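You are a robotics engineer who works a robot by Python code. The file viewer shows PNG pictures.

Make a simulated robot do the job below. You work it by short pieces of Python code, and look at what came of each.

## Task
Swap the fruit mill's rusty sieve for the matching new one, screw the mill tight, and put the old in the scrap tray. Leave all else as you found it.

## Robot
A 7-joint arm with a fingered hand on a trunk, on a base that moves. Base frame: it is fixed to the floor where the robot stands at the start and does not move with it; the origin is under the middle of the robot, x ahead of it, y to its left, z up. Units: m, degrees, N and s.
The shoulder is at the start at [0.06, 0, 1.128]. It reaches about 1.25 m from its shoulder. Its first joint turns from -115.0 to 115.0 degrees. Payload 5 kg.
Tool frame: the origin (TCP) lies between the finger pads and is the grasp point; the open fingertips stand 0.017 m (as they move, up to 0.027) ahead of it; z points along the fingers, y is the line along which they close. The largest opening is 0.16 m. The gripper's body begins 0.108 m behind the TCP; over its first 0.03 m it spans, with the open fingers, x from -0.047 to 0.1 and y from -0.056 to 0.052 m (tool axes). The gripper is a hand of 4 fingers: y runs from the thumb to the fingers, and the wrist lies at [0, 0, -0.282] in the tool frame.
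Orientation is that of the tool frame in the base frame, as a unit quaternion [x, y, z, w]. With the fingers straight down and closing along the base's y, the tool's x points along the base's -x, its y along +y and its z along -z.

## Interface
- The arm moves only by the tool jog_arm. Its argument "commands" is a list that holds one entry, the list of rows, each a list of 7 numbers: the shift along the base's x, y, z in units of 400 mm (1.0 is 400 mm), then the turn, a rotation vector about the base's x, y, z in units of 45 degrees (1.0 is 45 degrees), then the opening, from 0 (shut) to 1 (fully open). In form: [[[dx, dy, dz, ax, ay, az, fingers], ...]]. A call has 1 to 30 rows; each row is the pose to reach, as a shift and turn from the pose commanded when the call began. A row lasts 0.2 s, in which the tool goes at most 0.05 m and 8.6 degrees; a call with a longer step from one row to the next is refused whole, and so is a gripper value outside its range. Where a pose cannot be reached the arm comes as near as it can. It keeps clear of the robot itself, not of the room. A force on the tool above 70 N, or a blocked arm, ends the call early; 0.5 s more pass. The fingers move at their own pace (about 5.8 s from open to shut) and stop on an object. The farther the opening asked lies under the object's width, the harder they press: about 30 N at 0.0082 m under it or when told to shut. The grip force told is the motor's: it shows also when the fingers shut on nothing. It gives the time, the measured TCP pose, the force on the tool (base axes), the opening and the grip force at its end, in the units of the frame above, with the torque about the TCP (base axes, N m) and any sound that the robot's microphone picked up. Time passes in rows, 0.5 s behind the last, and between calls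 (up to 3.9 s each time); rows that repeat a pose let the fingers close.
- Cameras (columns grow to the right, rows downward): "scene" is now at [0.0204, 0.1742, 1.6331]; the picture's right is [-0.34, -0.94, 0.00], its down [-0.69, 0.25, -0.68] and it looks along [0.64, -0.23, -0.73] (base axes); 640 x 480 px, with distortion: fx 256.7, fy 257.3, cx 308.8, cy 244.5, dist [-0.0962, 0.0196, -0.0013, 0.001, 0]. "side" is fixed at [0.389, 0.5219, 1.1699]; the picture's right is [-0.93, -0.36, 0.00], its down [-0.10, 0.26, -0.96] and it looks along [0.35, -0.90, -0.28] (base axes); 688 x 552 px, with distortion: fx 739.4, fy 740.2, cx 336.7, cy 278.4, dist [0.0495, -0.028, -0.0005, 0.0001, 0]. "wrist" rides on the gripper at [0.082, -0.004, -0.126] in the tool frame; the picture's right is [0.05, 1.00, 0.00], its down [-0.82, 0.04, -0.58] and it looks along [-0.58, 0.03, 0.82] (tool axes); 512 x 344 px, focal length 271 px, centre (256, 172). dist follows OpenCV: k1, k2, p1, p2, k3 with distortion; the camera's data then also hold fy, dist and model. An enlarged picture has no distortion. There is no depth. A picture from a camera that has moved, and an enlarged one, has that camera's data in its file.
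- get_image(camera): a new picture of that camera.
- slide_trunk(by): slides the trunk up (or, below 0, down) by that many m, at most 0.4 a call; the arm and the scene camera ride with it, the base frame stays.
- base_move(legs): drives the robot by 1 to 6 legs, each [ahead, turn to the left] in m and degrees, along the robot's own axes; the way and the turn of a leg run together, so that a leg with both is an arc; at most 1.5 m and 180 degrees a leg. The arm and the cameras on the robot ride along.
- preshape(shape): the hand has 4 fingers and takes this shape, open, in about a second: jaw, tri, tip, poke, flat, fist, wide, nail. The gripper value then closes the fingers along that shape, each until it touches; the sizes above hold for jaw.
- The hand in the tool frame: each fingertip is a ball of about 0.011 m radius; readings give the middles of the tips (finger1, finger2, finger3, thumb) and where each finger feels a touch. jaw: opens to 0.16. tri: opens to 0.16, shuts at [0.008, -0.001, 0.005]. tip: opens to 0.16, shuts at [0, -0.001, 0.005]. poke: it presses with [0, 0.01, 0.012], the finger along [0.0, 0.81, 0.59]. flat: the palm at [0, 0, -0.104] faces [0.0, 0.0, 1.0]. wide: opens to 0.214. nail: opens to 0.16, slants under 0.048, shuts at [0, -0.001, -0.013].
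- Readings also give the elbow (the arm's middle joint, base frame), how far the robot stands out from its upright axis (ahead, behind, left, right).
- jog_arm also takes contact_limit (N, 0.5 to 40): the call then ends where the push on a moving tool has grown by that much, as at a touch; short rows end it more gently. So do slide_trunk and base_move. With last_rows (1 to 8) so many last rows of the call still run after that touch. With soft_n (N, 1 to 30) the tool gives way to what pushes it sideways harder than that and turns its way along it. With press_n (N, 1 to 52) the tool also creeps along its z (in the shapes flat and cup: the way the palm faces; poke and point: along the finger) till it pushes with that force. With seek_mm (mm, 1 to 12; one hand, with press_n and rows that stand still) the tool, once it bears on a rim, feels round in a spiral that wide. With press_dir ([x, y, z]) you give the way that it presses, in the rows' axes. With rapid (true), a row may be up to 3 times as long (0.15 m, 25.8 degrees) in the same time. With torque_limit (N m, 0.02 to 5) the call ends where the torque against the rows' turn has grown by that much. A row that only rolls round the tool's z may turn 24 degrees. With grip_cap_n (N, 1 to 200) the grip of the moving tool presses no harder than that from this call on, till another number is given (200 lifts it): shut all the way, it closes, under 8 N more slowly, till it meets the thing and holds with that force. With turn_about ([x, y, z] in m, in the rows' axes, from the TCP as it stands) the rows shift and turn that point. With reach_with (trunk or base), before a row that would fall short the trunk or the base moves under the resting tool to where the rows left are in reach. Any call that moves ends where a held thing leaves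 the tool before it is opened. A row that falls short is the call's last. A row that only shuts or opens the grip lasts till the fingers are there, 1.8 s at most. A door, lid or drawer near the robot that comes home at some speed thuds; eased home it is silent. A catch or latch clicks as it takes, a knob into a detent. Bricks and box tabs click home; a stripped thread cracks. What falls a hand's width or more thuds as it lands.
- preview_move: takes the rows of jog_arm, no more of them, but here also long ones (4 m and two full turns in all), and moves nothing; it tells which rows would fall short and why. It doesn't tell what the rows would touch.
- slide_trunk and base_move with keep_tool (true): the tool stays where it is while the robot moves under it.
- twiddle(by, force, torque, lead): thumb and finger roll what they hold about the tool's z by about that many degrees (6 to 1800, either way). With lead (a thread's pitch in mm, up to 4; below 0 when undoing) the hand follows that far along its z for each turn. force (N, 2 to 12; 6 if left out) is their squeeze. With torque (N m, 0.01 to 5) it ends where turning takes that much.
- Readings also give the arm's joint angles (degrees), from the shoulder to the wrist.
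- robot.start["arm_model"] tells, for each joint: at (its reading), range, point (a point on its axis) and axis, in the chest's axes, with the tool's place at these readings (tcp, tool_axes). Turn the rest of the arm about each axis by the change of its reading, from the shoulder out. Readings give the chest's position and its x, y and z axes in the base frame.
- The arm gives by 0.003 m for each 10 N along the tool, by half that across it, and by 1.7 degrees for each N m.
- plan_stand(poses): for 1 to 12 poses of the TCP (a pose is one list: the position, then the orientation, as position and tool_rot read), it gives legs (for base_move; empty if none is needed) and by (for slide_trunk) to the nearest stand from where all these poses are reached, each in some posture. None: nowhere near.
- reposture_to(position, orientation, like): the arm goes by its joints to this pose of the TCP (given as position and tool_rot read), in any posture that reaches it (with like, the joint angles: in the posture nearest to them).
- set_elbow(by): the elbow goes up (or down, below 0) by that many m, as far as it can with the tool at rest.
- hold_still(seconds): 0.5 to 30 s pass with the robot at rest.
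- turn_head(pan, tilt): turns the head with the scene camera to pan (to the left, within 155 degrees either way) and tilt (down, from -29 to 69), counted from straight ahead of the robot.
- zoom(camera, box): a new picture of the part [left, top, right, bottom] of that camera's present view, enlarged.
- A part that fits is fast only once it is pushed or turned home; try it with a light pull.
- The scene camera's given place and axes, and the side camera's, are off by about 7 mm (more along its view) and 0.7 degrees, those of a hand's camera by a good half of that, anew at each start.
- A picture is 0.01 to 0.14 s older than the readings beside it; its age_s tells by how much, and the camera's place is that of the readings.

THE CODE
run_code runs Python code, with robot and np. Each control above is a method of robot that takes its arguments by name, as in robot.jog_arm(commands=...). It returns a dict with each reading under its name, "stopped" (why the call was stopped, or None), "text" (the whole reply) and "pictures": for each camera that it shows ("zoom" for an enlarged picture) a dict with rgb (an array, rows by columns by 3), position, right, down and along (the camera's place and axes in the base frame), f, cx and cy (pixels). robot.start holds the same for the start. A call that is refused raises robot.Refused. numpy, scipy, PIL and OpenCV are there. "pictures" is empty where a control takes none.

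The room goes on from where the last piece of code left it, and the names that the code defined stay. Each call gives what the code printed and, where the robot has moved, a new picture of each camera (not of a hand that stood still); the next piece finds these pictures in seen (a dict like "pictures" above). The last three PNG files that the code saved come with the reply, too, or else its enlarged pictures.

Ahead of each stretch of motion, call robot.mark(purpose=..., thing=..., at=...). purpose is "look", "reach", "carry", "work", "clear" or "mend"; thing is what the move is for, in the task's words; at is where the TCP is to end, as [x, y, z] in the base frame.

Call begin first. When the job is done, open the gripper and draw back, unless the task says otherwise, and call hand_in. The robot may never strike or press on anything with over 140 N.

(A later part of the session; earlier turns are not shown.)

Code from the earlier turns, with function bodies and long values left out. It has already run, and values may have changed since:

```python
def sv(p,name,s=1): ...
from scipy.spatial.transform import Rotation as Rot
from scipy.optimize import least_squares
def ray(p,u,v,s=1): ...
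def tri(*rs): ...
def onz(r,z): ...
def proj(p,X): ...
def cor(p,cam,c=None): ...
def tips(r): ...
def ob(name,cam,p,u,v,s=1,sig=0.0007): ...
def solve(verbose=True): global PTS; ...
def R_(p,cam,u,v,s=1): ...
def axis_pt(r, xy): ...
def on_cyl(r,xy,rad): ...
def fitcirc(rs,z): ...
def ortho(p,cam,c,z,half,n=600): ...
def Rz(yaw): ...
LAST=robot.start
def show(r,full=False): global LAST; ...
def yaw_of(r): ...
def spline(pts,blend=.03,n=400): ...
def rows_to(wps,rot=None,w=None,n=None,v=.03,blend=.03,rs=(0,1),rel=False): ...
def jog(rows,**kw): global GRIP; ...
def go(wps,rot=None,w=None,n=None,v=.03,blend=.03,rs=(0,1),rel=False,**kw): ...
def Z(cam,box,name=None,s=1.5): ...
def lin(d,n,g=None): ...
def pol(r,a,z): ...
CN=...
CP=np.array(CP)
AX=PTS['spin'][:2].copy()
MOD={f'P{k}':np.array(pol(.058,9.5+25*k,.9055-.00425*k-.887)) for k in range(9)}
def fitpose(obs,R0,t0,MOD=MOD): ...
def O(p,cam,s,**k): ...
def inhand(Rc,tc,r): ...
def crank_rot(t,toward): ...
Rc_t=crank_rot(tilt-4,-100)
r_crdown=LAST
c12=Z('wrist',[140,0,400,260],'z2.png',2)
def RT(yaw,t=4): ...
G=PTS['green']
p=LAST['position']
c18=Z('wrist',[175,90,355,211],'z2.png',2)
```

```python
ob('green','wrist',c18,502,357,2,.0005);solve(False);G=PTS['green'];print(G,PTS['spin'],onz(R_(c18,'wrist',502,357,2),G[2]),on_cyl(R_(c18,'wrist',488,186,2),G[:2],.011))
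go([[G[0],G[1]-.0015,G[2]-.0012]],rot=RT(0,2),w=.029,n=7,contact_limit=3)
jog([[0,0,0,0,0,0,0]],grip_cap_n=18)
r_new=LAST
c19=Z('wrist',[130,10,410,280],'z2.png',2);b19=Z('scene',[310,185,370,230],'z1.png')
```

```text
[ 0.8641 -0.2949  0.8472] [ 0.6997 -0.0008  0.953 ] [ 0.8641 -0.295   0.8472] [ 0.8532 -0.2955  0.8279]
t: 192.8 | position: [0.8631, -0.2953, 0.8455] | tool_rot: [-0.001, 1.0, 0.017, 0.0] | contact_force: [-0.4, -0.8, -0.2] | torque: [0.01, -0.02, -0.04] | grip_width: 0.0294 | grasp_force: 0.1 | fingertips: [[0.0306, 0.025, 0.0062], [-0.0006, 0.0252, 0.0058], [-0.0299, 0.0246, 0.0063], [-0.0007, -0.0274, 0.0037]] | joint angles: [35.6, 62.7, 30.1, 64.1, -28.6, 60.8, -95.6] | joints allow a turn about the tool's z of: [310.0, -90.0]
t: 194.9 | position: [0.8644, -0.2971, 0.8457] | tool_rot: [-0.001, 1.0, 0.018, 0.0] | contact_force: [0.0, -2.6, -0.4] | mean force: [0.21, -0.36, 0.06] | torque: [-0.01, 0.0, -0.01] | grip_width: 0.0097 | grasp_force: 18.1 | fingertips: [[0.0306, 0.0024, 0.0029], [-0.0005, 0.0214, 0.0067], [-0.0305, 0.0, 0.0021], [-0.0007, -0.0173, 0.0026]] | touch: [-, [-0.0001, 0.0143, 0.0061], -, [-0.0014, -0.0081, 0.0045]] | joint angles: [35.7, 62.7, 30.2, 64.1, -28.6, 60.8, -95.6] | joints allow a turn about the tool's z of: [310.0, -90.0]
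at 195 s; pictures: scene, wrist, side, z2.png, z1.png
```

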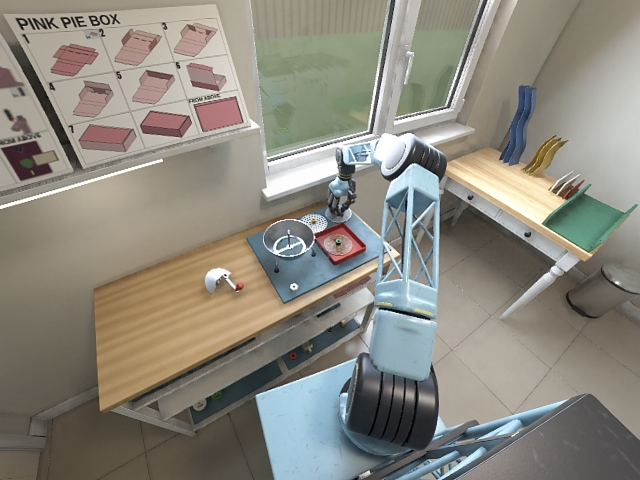

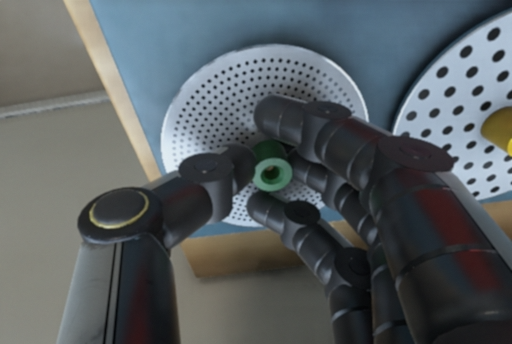

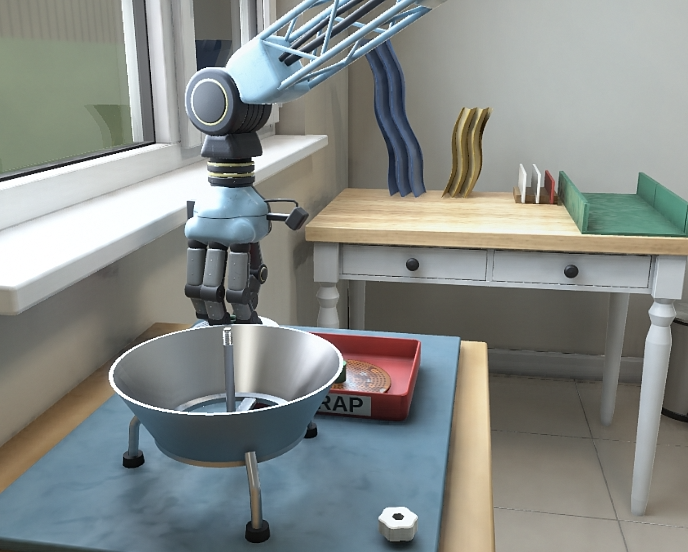

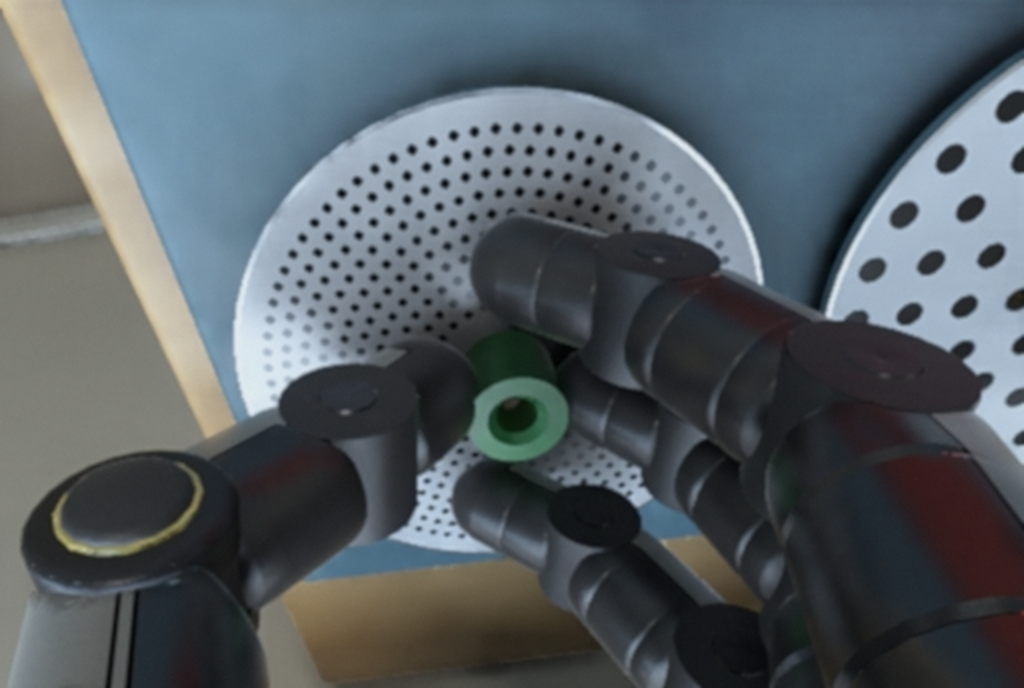

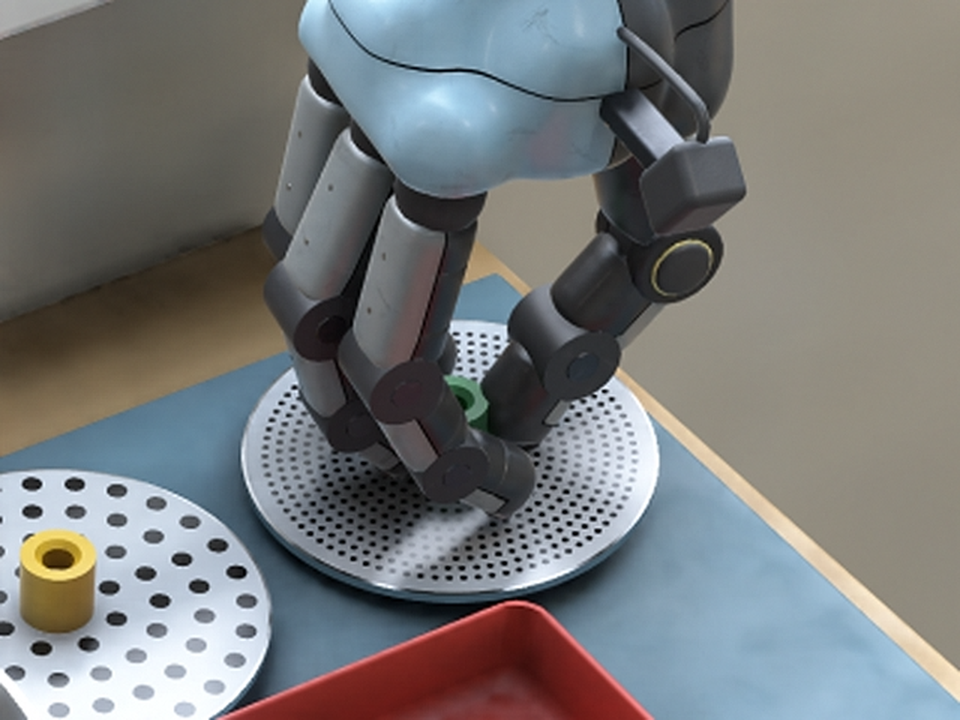

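```python
robot.mark(purpose='carry',thing="matching new sieve",at=[.699,-.0015,.887])
jog(lin([0,-.0003,.028],7),contact_limit=8)
assert LAST['stopped'] is None and 'touch' in LAST
p=LAST['position']
go([[p[0]-.03,p[1]+.03,1.012],[.6985,-.0018,1.008],[.6985,-.0018,1.0]],rot=RT(-50,3),n=20,blend=[.08,.01],rs=(.2,.9))
a20=Z('side',[130,220,330,380],'z0.png');c20=Z('wrist',[130,10,410,280],'z2.png',2);b20=Z('scene',[258,205,318,250],'z1.png')
```

```text
t: 196.7 | position: [0.8639, -0.2969, 0.8736] | tool_rot: [-0.001, 1.0, 0.016, 0.0] | contact_force: [0.2, -0.9, -1.2] | torque: [0.0, -0.04, -0.02] | grip_width: 0.006 | grasp_force: 18.0 | fingertips: [[0.0301, 0.0006, 0.0031], [-0.0005, 0.0214, 0.0067], [-0.0304, -0.0016, 0.0031], [0.0003, -0.0157, 0.0023]] | touch: [-, [-0.0008, 0.0143, 0.0062], -, [-0.0008, -0.0064, 0.0047]] | joint angles: [36.4, 61.3, 31.8, 64.0, -29.1, 62.9, -95.3] | joints allow a turn about the tool's z of: [300.0, -90.0]
t: 201.1 | position: [0.6984, -0.0017, 0.9989] | tool_rot: [0.422, 0.906, 0.024, 0.011] | contact_force: [-0.3, 0.4, -1.0] | torque: [-0.05, 0.02, -0.03] | grip_width: 0.0058 | grasp_force: 18.1 | fingertips: [[0.0307, -0.0019, 0.0023], [-0.0005, 0.0214, 0.0067], [-0.0289, -0.0036, 0.0022], [0.0003, -0.0157, 0.0023]] | touch: [-, [0.0002, 0.0145, 0.0063], -, [-0.0014, -0.0068, 0.0049]] | joint angles: [21.9, 28.0, 26.7, 106.3, -14.1, 46.8, -28.7] | joints allow a turn about the tool's z of: [260.0, -180.0]
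at 201 s; pictures: scene, wrist, side, z0.png, z2.png, z1.png
```

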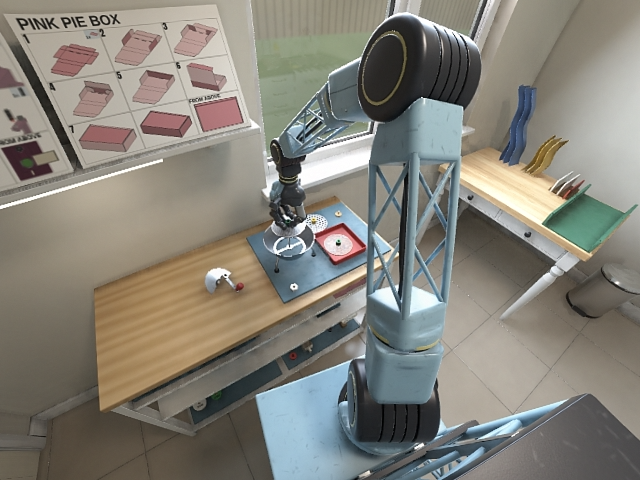

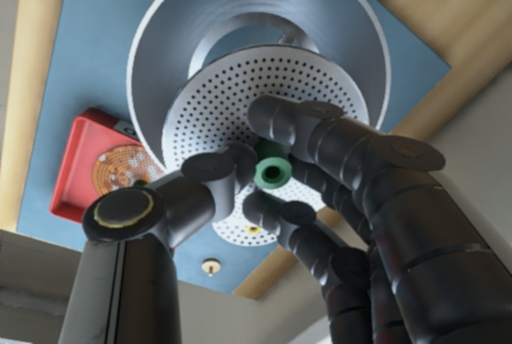

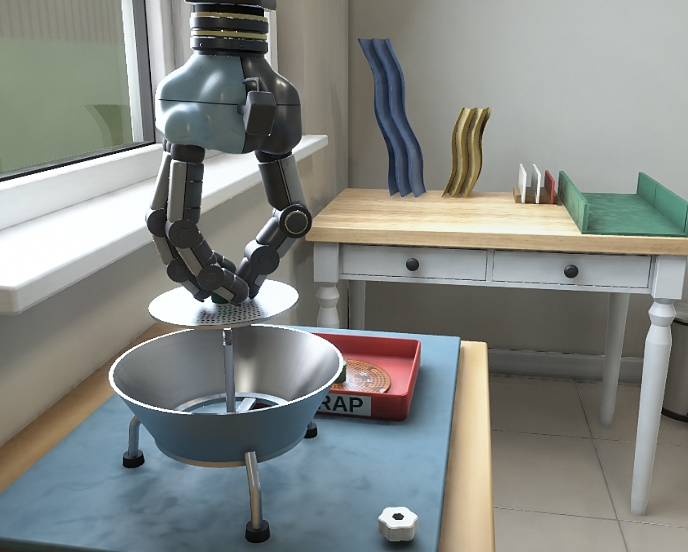

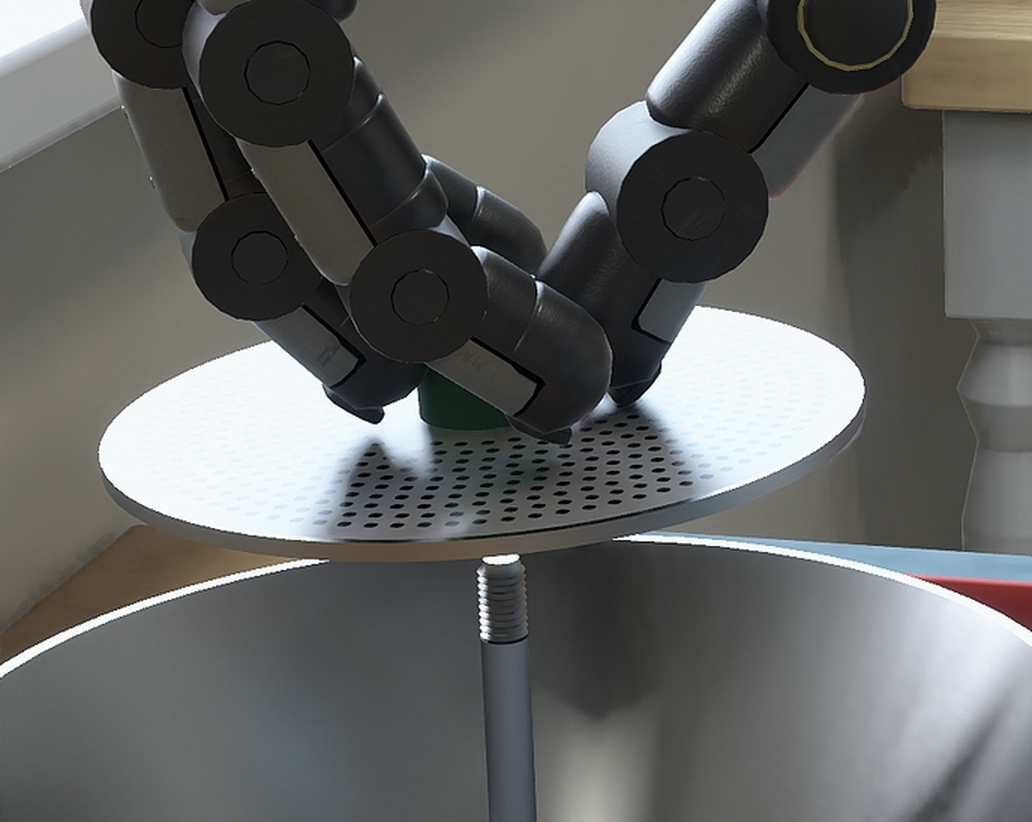

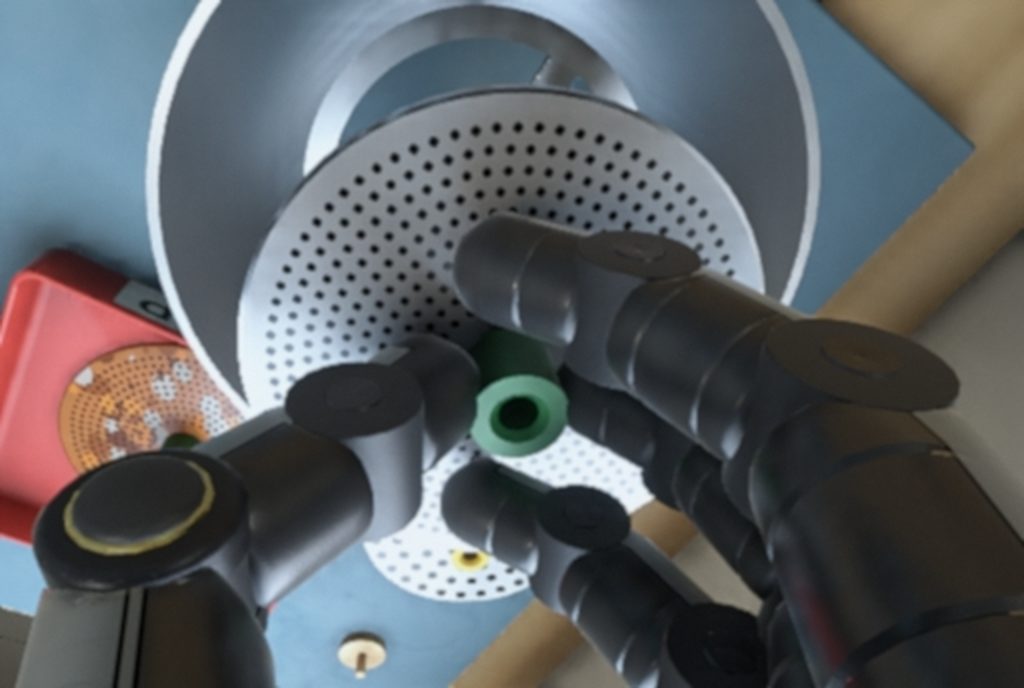

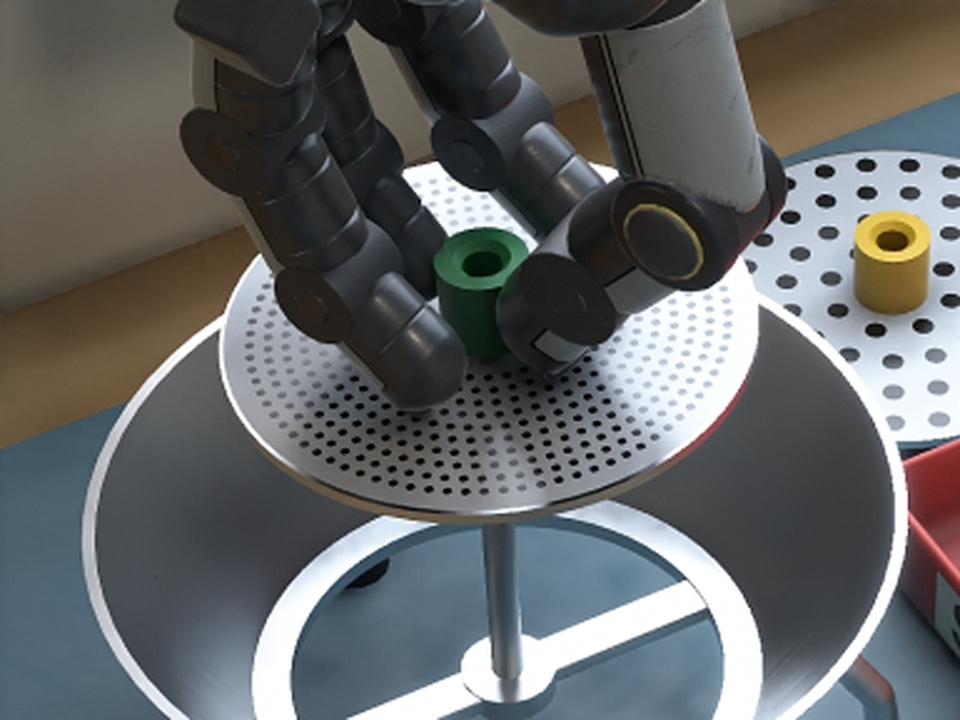

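```python
rim=[R_(a20,'side',u,v,1.5) for u,v in [(98,458),(864,392),(400,543),(250,345),(720,309),(200,523),(700,499),(820,443),(150,392)]]
rim+=[R_(b20,'scene',u,v,1.5) for u,v in [(220,345),(758,312),(490,513),(420,165),(600,167),(300,467)]]
rim+=[R_(c20,'wrist',u,v,2) for u,v in [(238,335),(520,86),(762,275),(330,157),(690,141)]]
hub=[R_(c20,'wrist',519,416,2),R_(b20,'scene',482,259,1.5)]
def f(x):
    c=x[:3];n=np.array([x[3],x[4],1]);n/=np.linalg.norm(n);r=[]
    for o,d in rim:
        X=o+d*((c-o)@n)/(d@n);e=(X-c)/np.linalg.norm(X-c);t=np.cross(n,e);m=np.cross(d,t);m/=np.linalg.norm(m)
        r.append((np.linalg.norm(X-c)-x[5])*abs(e@m))
    for o,d in hub: r+=list(np.cross(c+n*x[6]-o,d))
    r.append((x[6]-.02)*.3)
    return np.array(r)
s=least_squares(f,[.7,0,.98,0,0,.062,.02]);print(s.x,np.degrees(s.x[3:5]),s.fun*1000)
print(tri(*hub),'spindle',axis_pt(R_(a20,'side',504,640,1.5),AX),axis_pt(R_(b20,'scene',501,560,1.5),AX))
```

```text
[ 0.7022 -0.0024  0.9786  0.0359  0.0249  0.0629  0.0199] [2.055  1.4269] [ 0.0724 -0.2114  0.4278  0.3269 -0.1746  0.0465  0.3755 -0.337  -0.3262 -0.6728  0.2162  0.0567  0.2591 -0.1178 -1.3586 -0.071   0.6679 -0.0019
  0.0217  0.9768  0.4452  0.3534  0.1011 -0.3891 -0.3477 -0.3294 -0.0214]
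(array([ 0.7027, -0.0018,  0.9988]), [0.0006, 0.0006]) spindle (np.float64(0.9385), 0.0002) (np.float64(0.9034), -0.0004)
at 201 s; pictures: none, as the robot has not moved
```

```python
def align(c,n,target):
    n=np.array(n)/np.linalg.norm(n);a=np.cross(n,[0,0,1]);dR=Rot.from_rotvec(a/np.linalg.norm(a)*np.arcsin(np.linalg.norm(a)))
    p=np.array(LAST['position']);return np.array(target)-dR.apply(np.array(c)-p),dR*Rot.from_quat(LAST['tool_rot'])
n_=np.array([s.x[3],s.x[4],1]);hole=s.x[:3]-.003*n_
pt,Rt=align(hole,n_,[AX[0],AX[1],.957]);print(pt)
go([pt],rot=Rt,n=5)
d=pt-np.array(LAST['position'])
jog(lin([d[0]*.5,d[1]*.5,-.03],12),contact_limit=3)
a21=Z('side',[130,260,330,420],'z0.png');c21=Z('wrist',[175,110,355,231],'z2.png',2)
```

```text
[ 0.6952 -0.0006  0.9802]
t: 202.4 | position: [0.694, 0.0007, 0.9809] | tool_rot: [0.422, 0.905, 0.041, 0.022] | contact_force: [0.1, 0.0, -0.6] | torque: [0.01, 0.0, 0.01] | grip_width: 0.0058 | grasp_force: 18.5 | fingertips: [[0.0307, -0.0019, 0.0023], [-0.0005, 0.0214, 0.0067], [-0.0289, -0.0036, 0.0022], [-0.0001, -0.0171, 0.0034]] | touch: [-, [-0.0007, 0.0136, 0.0062], -, [-0.0006, -0.0064, 0.0056]] | joint angles: [22.9, 28.2, 26.9, 109.1, -13.7, 41.8, -29.4] | joints allow a turn about the tool's z of: [260.0, -180.0]
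t: 205.3 | position: [0.6966, -0.0007, 0.951] | tool_rot: [0.422, 0.905, 0.041, 0.022] | contact_force: [-0.3, 0.0, -0.7] | torque: [0.0, 0.02, -0.01] | grip_width: 0.0058 | grasp_force: 18.3 | fingertips: [[0.0307, -0.0019, 0.0023], [-0.0005, 0.0214, 0.0067], [-0.0289, -0.0036, 0.0022], [-0.0001, -0.0171, 0.0034]] | touch: [-, [0.0001, 0.014, 0.0062], -, [-0.0007, -0.0071, 0.0053]] | joint angles: [21.9, 30.5, 25.6, 109.8, -15.1, 38.8, -28.5] | joints allow a turn about the tool's z of: [260.0, -180.0]
at 205 s; pictures: scene, wrist, side, z0.png, z2.png
```

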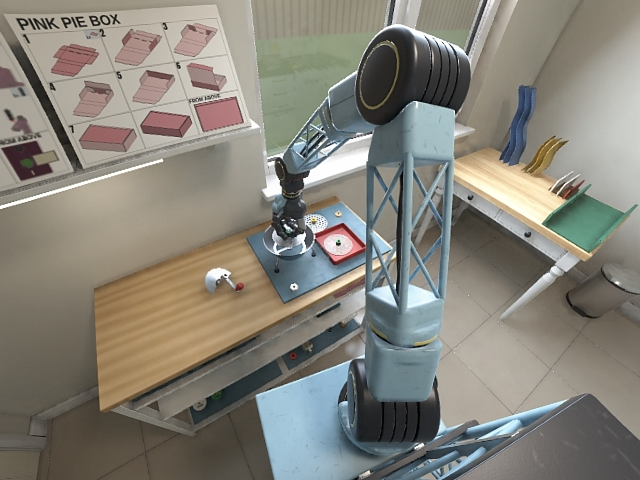

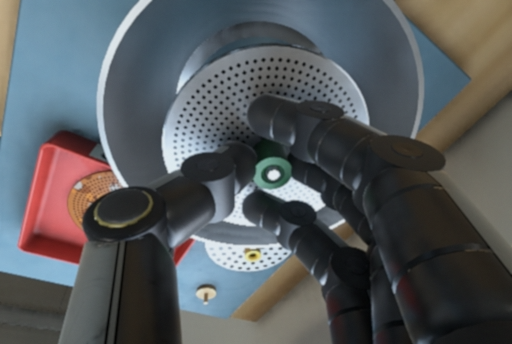

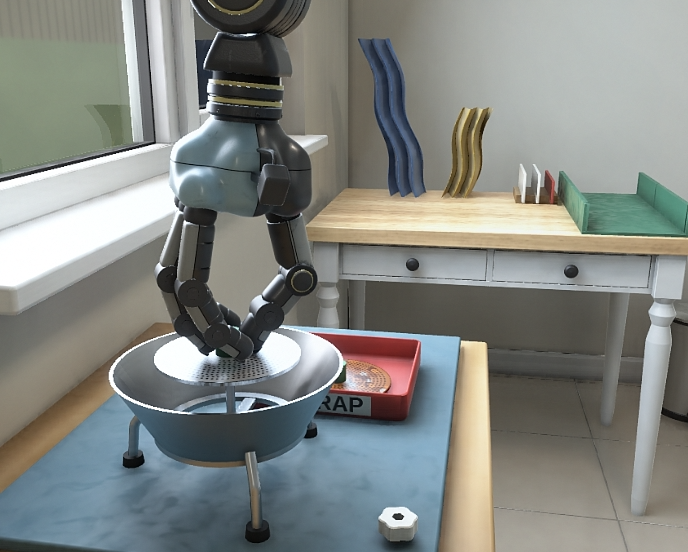

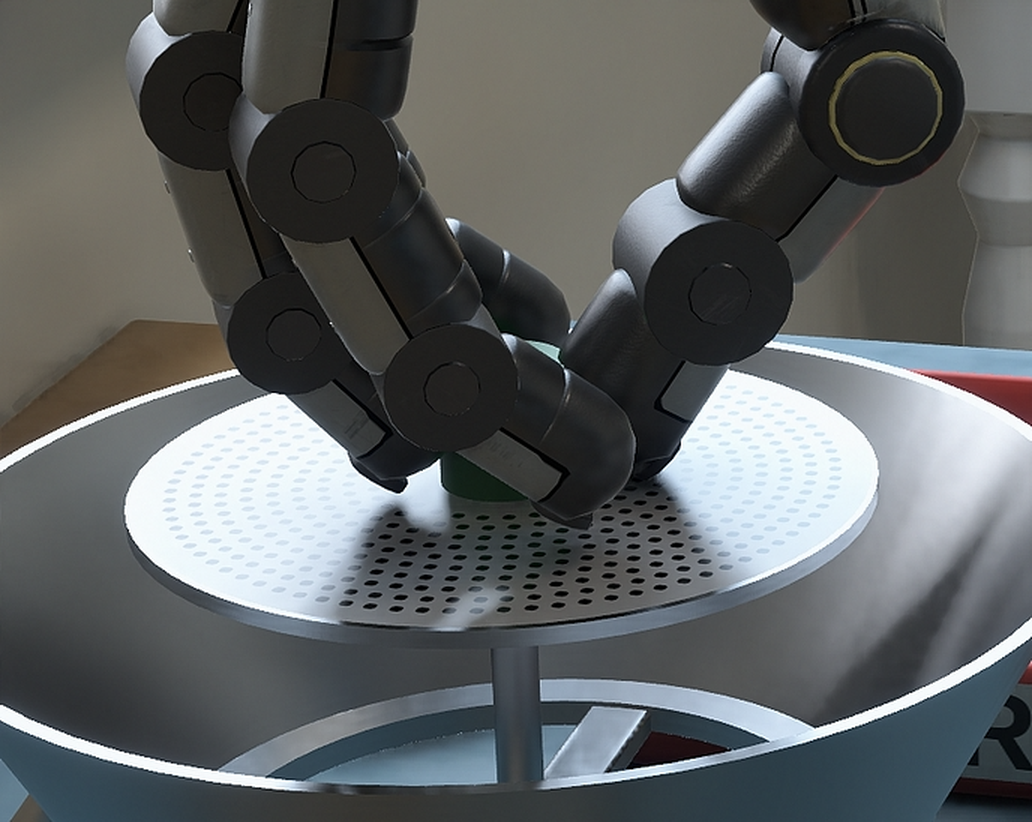

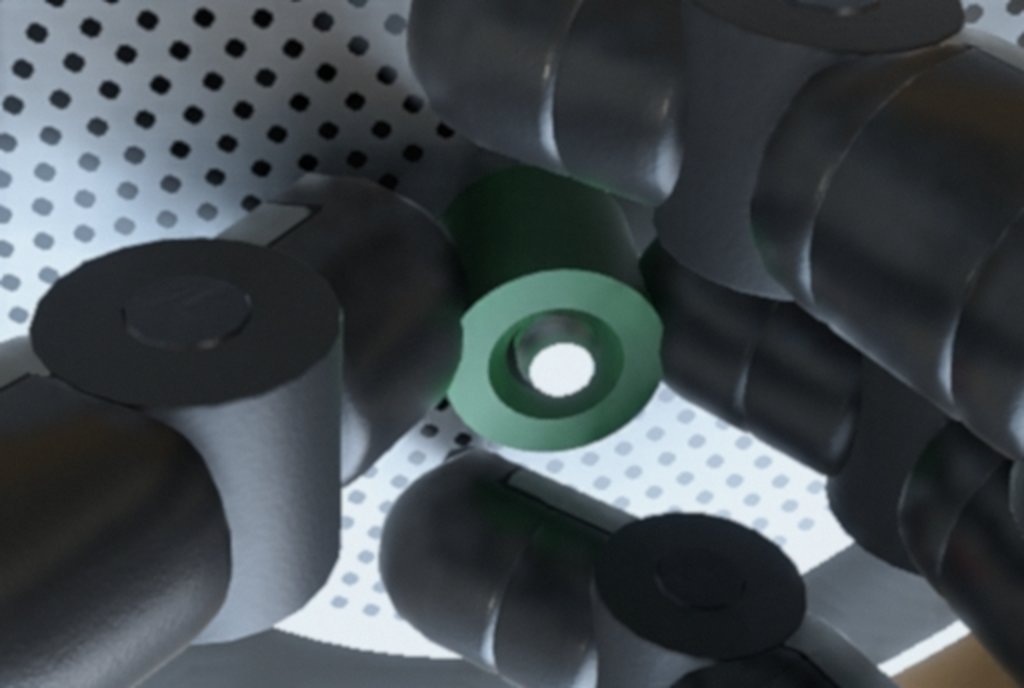

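```python
rows=lin([.0004,.0003,-.069],20)
rv=(RT(-50,2)*Rot.from_quat(LAST['tool_rot']).inv()).as_rotvec(degrees=True)
for i,q in enumerate(rows): q[3:6]=[float(x) for x in rv/45*min(1,(i+1)/16)]
jog(rows,contact_limit=4)
a22=Z('side',[140,300,320,444],'z0.png');c22=Z('wrist',[130,10,410,280],'z2.png',2)
```

```text
t: 209.9 | position: [0.6951, 0.0002, 0.8868] | tool_rot: [0.421, 0.907, 0.02, 0.009] | contact_force: [0.6, -0.5, -0.2] | torque: [0.0, -0.06, 0.0] | grip_width: 0.0058 | grasp_force: 18.2 | fingertips: [[0.0307, -0.0019, 0.0023], [0.0004, 0.0212, 0.0067], [-0.0289, -0.0036, 0.0022], [0.0004, -0.0167, 0.0034]] | touch: [-, [-0.0002, 0.0139, 0.0062], -, [-0.0004, -0.0076, 0.004]] | joint angles: [17.5, 36.2, 21.5, 109.2, -18.7, 36.2, -25.1] | joints allow a turn about the tool's z of: [260.0, -180.0] | stopped in row 20: the force on the tool changed by as much as was asked; the commanded pose now lies on the row's line, as far along as the tool got
at 210 s; pictures: scene, wrist, side, z0.png, z2.png
```

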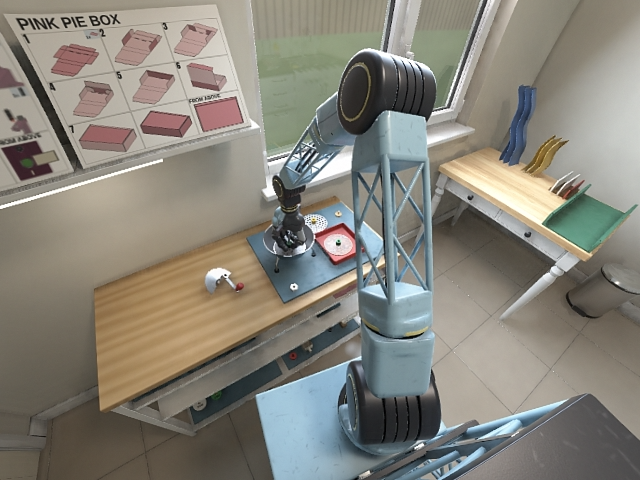

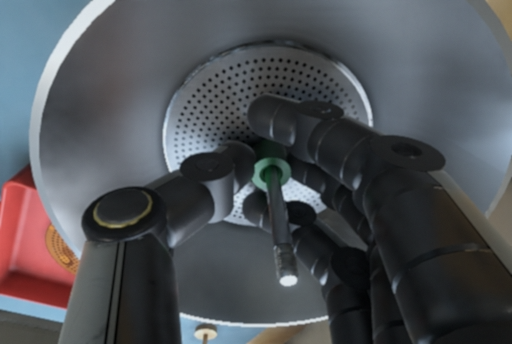

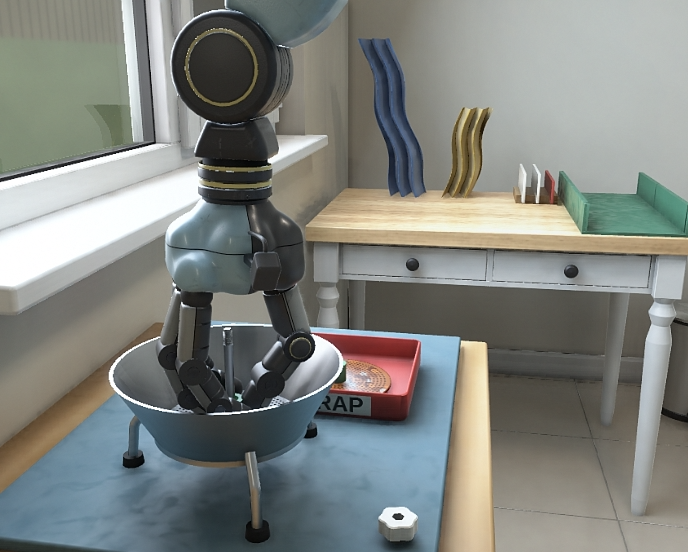

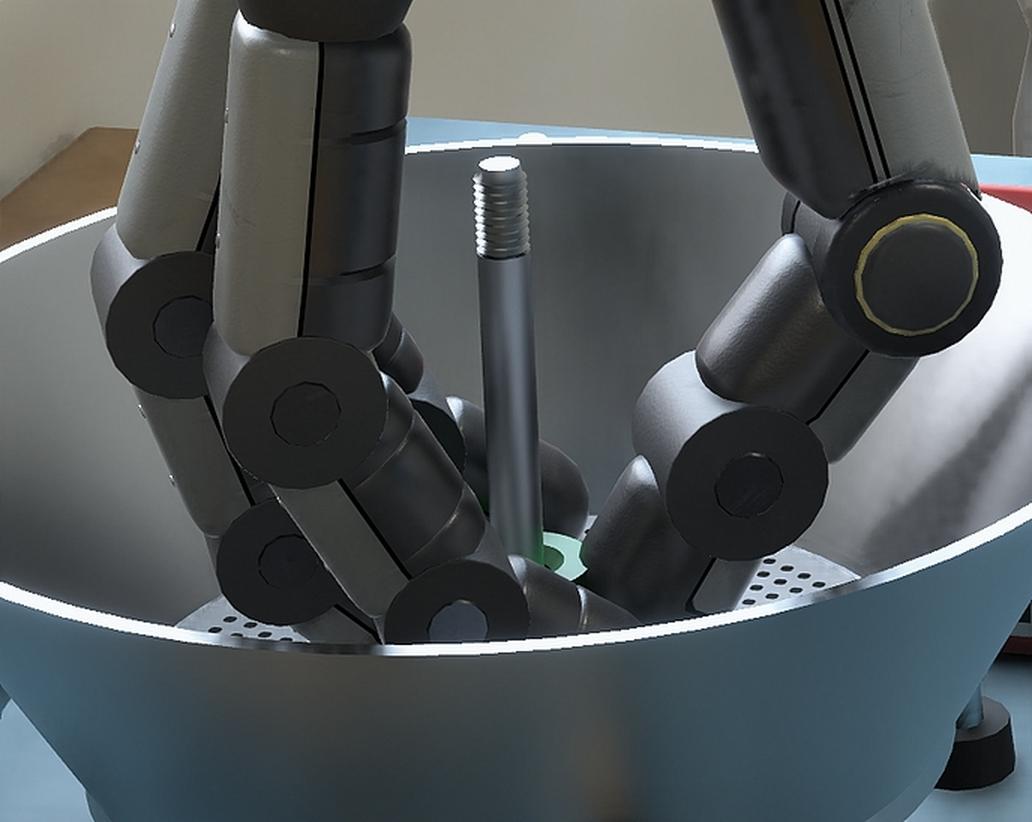

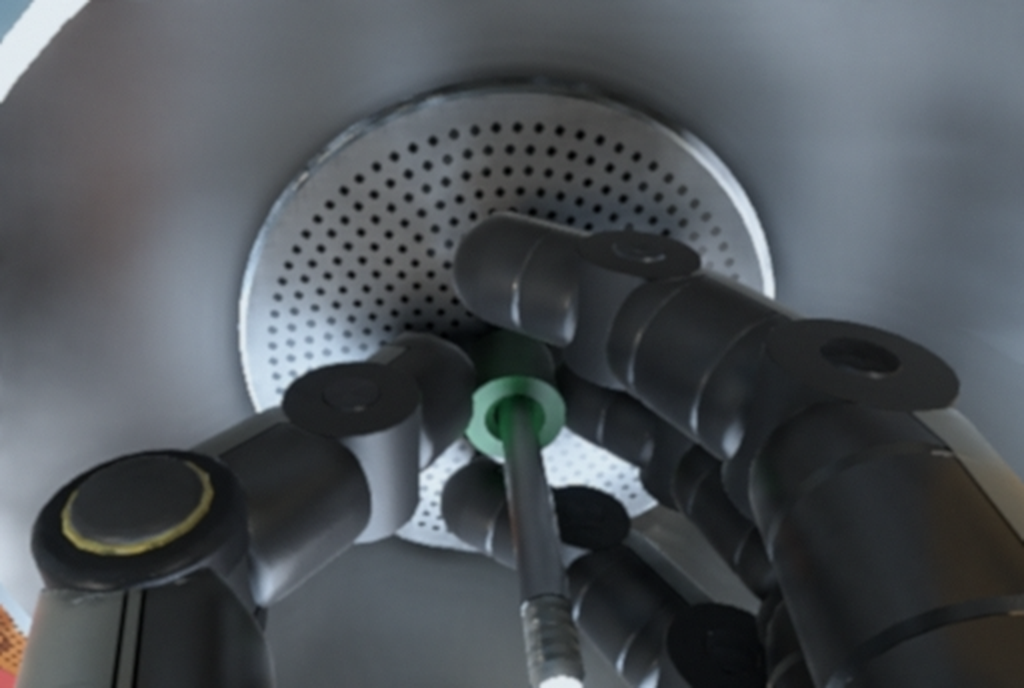

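```python
b23=Z('scene',[197,260,251,300],'z1.png')
ow=O(c12,'wrist',2,P8=(314,201),P7=(337,131),P6=(404,73),P5=(499,49),P4=(596,73),P3=(668,137),P2=(700,220),P0=(654,380),Q8=(453,230),top=(514,357))
Rc,tc=fitpose(ow,Rc_t,[.65,.29,.81]);print(tc,np.degrees(np.arccos(Rc.apply([0,0,1])[2])),Rc.apply([0,0,1]),Rc.apply(MOD['top'])+tc)
W=Rc.apply(CP)+tc;o=np.argsort(W[:,2])[:5];print([(CN[i],W[i]) for i in o])
```

```text
res mm [('P8', 0.6), ('P7', 0.5), ('P6', 0.5), ('P5', 0.3), ('P4', 0.3), ('P3', 0.2), ('P2', 0.4), ('P0', 0.6), ('Q8', 2.1), ('top', 0.4)]
[0.6582 0.2968 0.8105] 38.86774369659089 [-0.1185 -0.6162  0.7786] [0.6521 0.2655 0.85  ]
[('Q8', array([0.6498, 0.3129, 0.7995])), ('P0', array([0.6939, 0.2495, 0.7997])), ('arm1', array([0.5997, 0.2331, 0.8   ])), ('tb330', array([0.6584, 0.2881, 0.8037])), ('tb300', array([0.6529, 0.2896, 0.804 ]))]
at 210 s; pictures: z1.png
```

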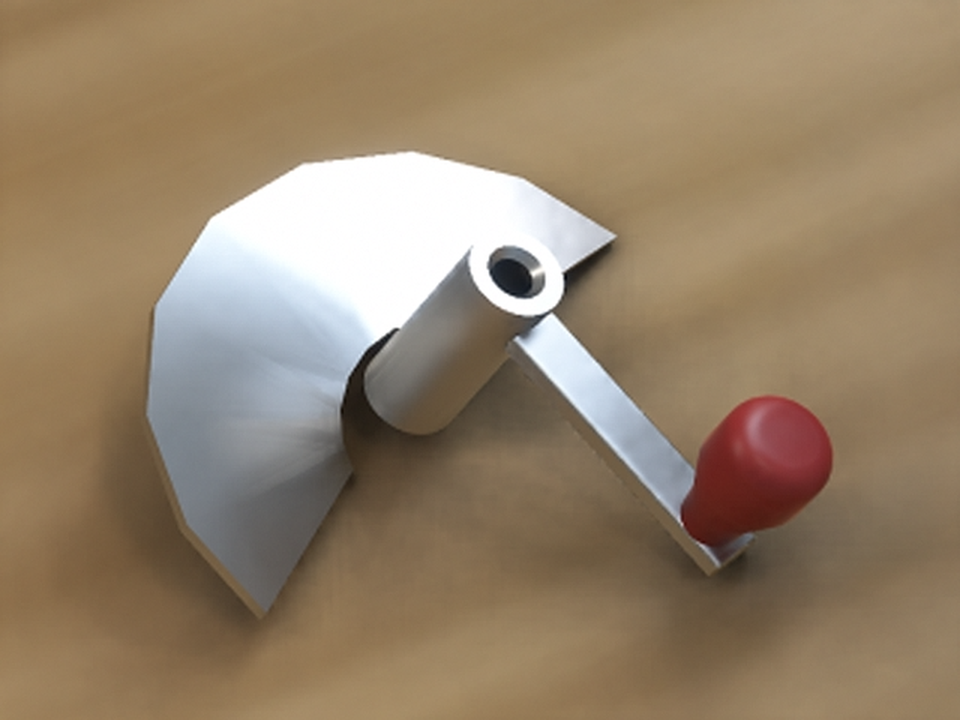

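```python
print('scene check',[(proj(cor(b23,'scene'),Rc.apply(MOD[k])+tc)+.5)*1.5-.5 for k in ('top','P0','P8')],'seen (517,271) (617,236) (265,612)')
Rc_rest,tc_rest=Rc,tc
Rg=Rc*RT(-52,3);pg=Rc.apply([0,0,.0458])+tc-Rg.apply([0,.0012,0]);zg=Rg.apply([0,0,1])
print(pg,zg,(Rg*Rot.from_quat(r_crdown['tool_rot']).inv()).as_rotvec(degrees=True))
print('finger3 z',(Rg.apply([[-.03,.028,.006],[-.03,0,.003],[-.03,.06,-.05]])+pg)[:,2])
robot.mark(purpose='clear',thing="matching new sieve",at=[.698,0,1.0])
jog([[.001/.4,0,.0012/.4,0,0,0,.036/.16]])
p=LAST['position']
robot.mark(purpose='reach',thing="fruit mill's crank",at=[float(x) for x in pg])
rows=rows_to([[.699,-.0005,1.035],[.64,.17,1.035],pg-.1*zg,pg-.035*zg],rot=Rg,n=24,blend=[.045,.06,.03],rs=(.28,.85))
go_ok=robot.preview_move(commands=[rows]);print(go_ok['text'])
print(np.array(rows)[:,:3]*.4+np.array(p))
```

```text
scene check [array([515.2549, 278.585 ]), array([616.0281, 245.9136]), array([265.8603, 623.125 ])] seen (517,271) (617,236) (265,612)
[0.6516 0.269  0.8462] [ 0.167   0.5974 -0.7844] [ 6.9544 -0.7327 -2.4402]
finger3 z [0.8206 0.8255 0.8616]
t: 210.6 | position: [0.6968, -0.0011, 0.8871] | tool_rot: [0.421, 0.907, 0.02, 0.009] | contact_force: [-0.5, 0.7, 0.3] | torque: [-0.04, 0.01, -0.03] | grip_width: 0.0068 | grasp_force: 0.0 | fingertips: [[0.0307, -0.0019, 0.0023], [0.0004, 0.0232, 0.0072], [-0.0305, -0.0022, 0.0022], [0.0001, -0.019, 0.0044]] | touch: [-, [0.0004, 0.0139, 0.007], -, [0.0, -0.0077, 0.0057]] | joint angles: [17.5, 36.2, 21.5, 109.0, -18.7, 36.4, -25.1] | joints allow a turn about the tool's z of: [260.0, -180.0]
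every row is in reach
fingertips at the last pose, as now bent (base frame): [[0.656, 0.272, 0.89], [0.668, 0.244, 0.866], [0.634, 0.23, 0.854], [0.629, 0.258, 0.873]]
[[ 0.6968 -0.0011  0.8895]
 [ 0.6969 -0.0011  0.8965]
 [ 0.6971 -0.001   0.9077]
 [ 0.6973 -0.001   0.9225]
 [ 0.6976 -0.0009  0.9408]
 [ 0.6979 -0.0008  0.9619]
 [ 0.6983 -0.0007  0.9855]
 [ 0.6976  0.0024  1.0108]
 [ 0.692   0.0194  1.0305]
 [ 0.6829  0.0459  1.035 ]
 [ 0.6733  0.0737  1.035 ]
 [ 0.6636  0.1019  1.035 ]
 [ 0.6539  0.1301  1.0337]
 [ 0.6456  0.1564  1.024 ]
 [ 0.64    0.1767  1.005 ]
 [ 0.6375  0.1892  0.9809]
 [ 0.6364  0.1978  0.9567]
 [ 0.6361  0.2067  0.9349]
 [ 0.6374  0.2167  0.9164]
 [ 0.6399  0.2269  0.9015]
 [ 0.6423  0.2358  0.8898]
 [ 0.6442  0.2425  0.8811]
 [ 0.6454  0.2466  0.8756]
 [ 0.6458  0.2481  0.8737]]
at 211 s; pictures: scene, wrist, side
```

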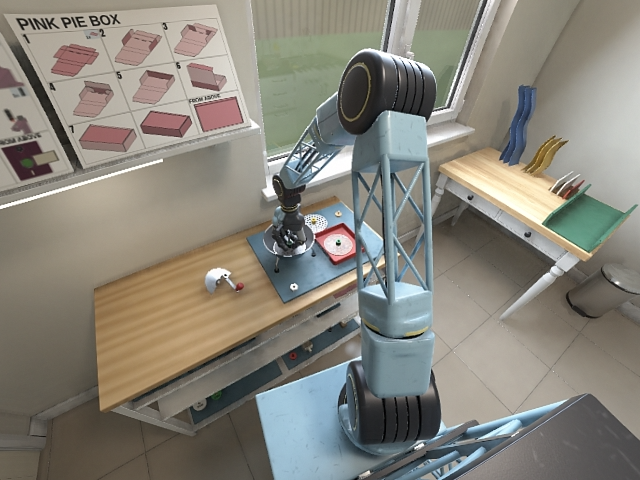

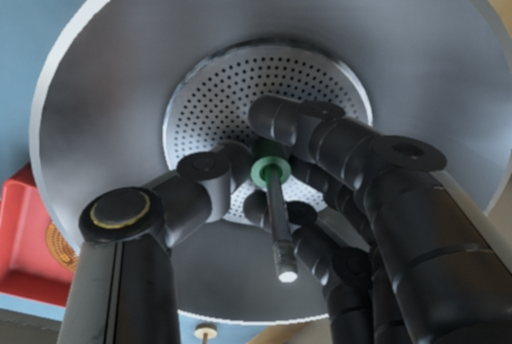

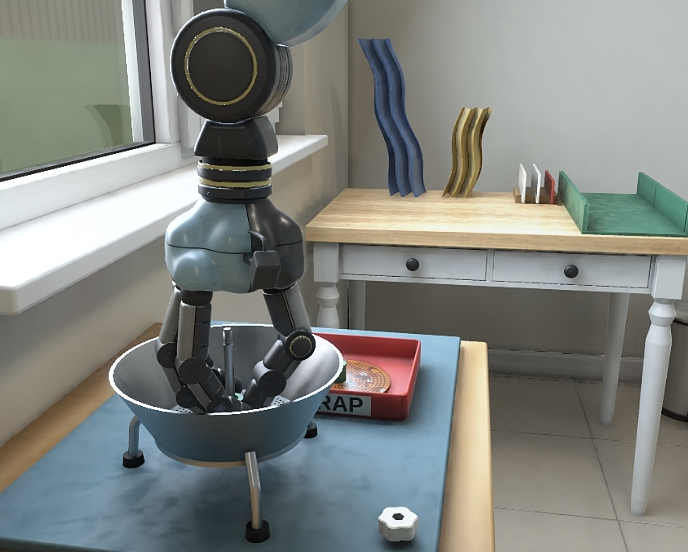

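```python
robot.mark(purpose='clear',thing="matching new sieve",at=[.698,0,1.0])
jog([[0,0,0,0,0,0,.037/.16]])
assert LAST['grip_width']>.028
robot.mark(purpose='reach',thing="fruit mill's crank",at=[float(x) for x in pg])
go([[.699,-.0005,1.035],[.64,.17,1.035],pg-.1*zg,pg-.035*zg],rot=Rg,n=24,blend=[.045,.06,.03],rs=(.28,.85))
c24=Z('wrist',[140,0,400,260],'z2.png',2);b24=Z('scene',[258,212,322,260],'z1.png')
```

```text
t: 211.9 | position: [0.697, -0.0011, 0.8872] | tool_rot: [0.421, 0.907, 0.019, 0.009] | contact_force: [0.1, 0.6, -0.9] | mean force: [-0.01, 0.28, 0.23] | torque: [0.02, -0.01, 0.02] | grip_width: 0.0376 | grasp_force: 0.2 | fingertips: [[0.0302, 0.029, 0.0059], [-0.0001, 0.0313, 0.0066], [-0.0306, 0.029, 0.0064], [0.0002, -0.031, 0.0038]] | joint angles: [17.5, 36.2, 21.5, 109.0, -18.7, 36.4, -25.1] | joints allow a turn about the tool's z of: [260.0, -180.0]
t: 217.2 | position: [0.6464, 0.2476, 0.8751] | tool_rot: [0.792, 0.514, 0.246, -0.221] | contact_force: [0.9, 1.1, -0.3] | torque: [0.01, 0.02, -0.02] | grip_width: 0.0369 | grasp_force: 0.0 | fingertips: [[0.0302, 0.029, 0.0059], [-0.0003, 0.0294, 0.006], [-0.0306, 0.029, 0.0064], [0.0002, -0.031, 0.0038]] | joint angles: [26.5, 45.2, 42.7, 121.2, 40.4, 11.7, -11.9] | joints allow a turn about the tool's z of: [210.0, -260.0]
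at 217 s; pictures: scene, wrist, side, z2.png, z1.png
```

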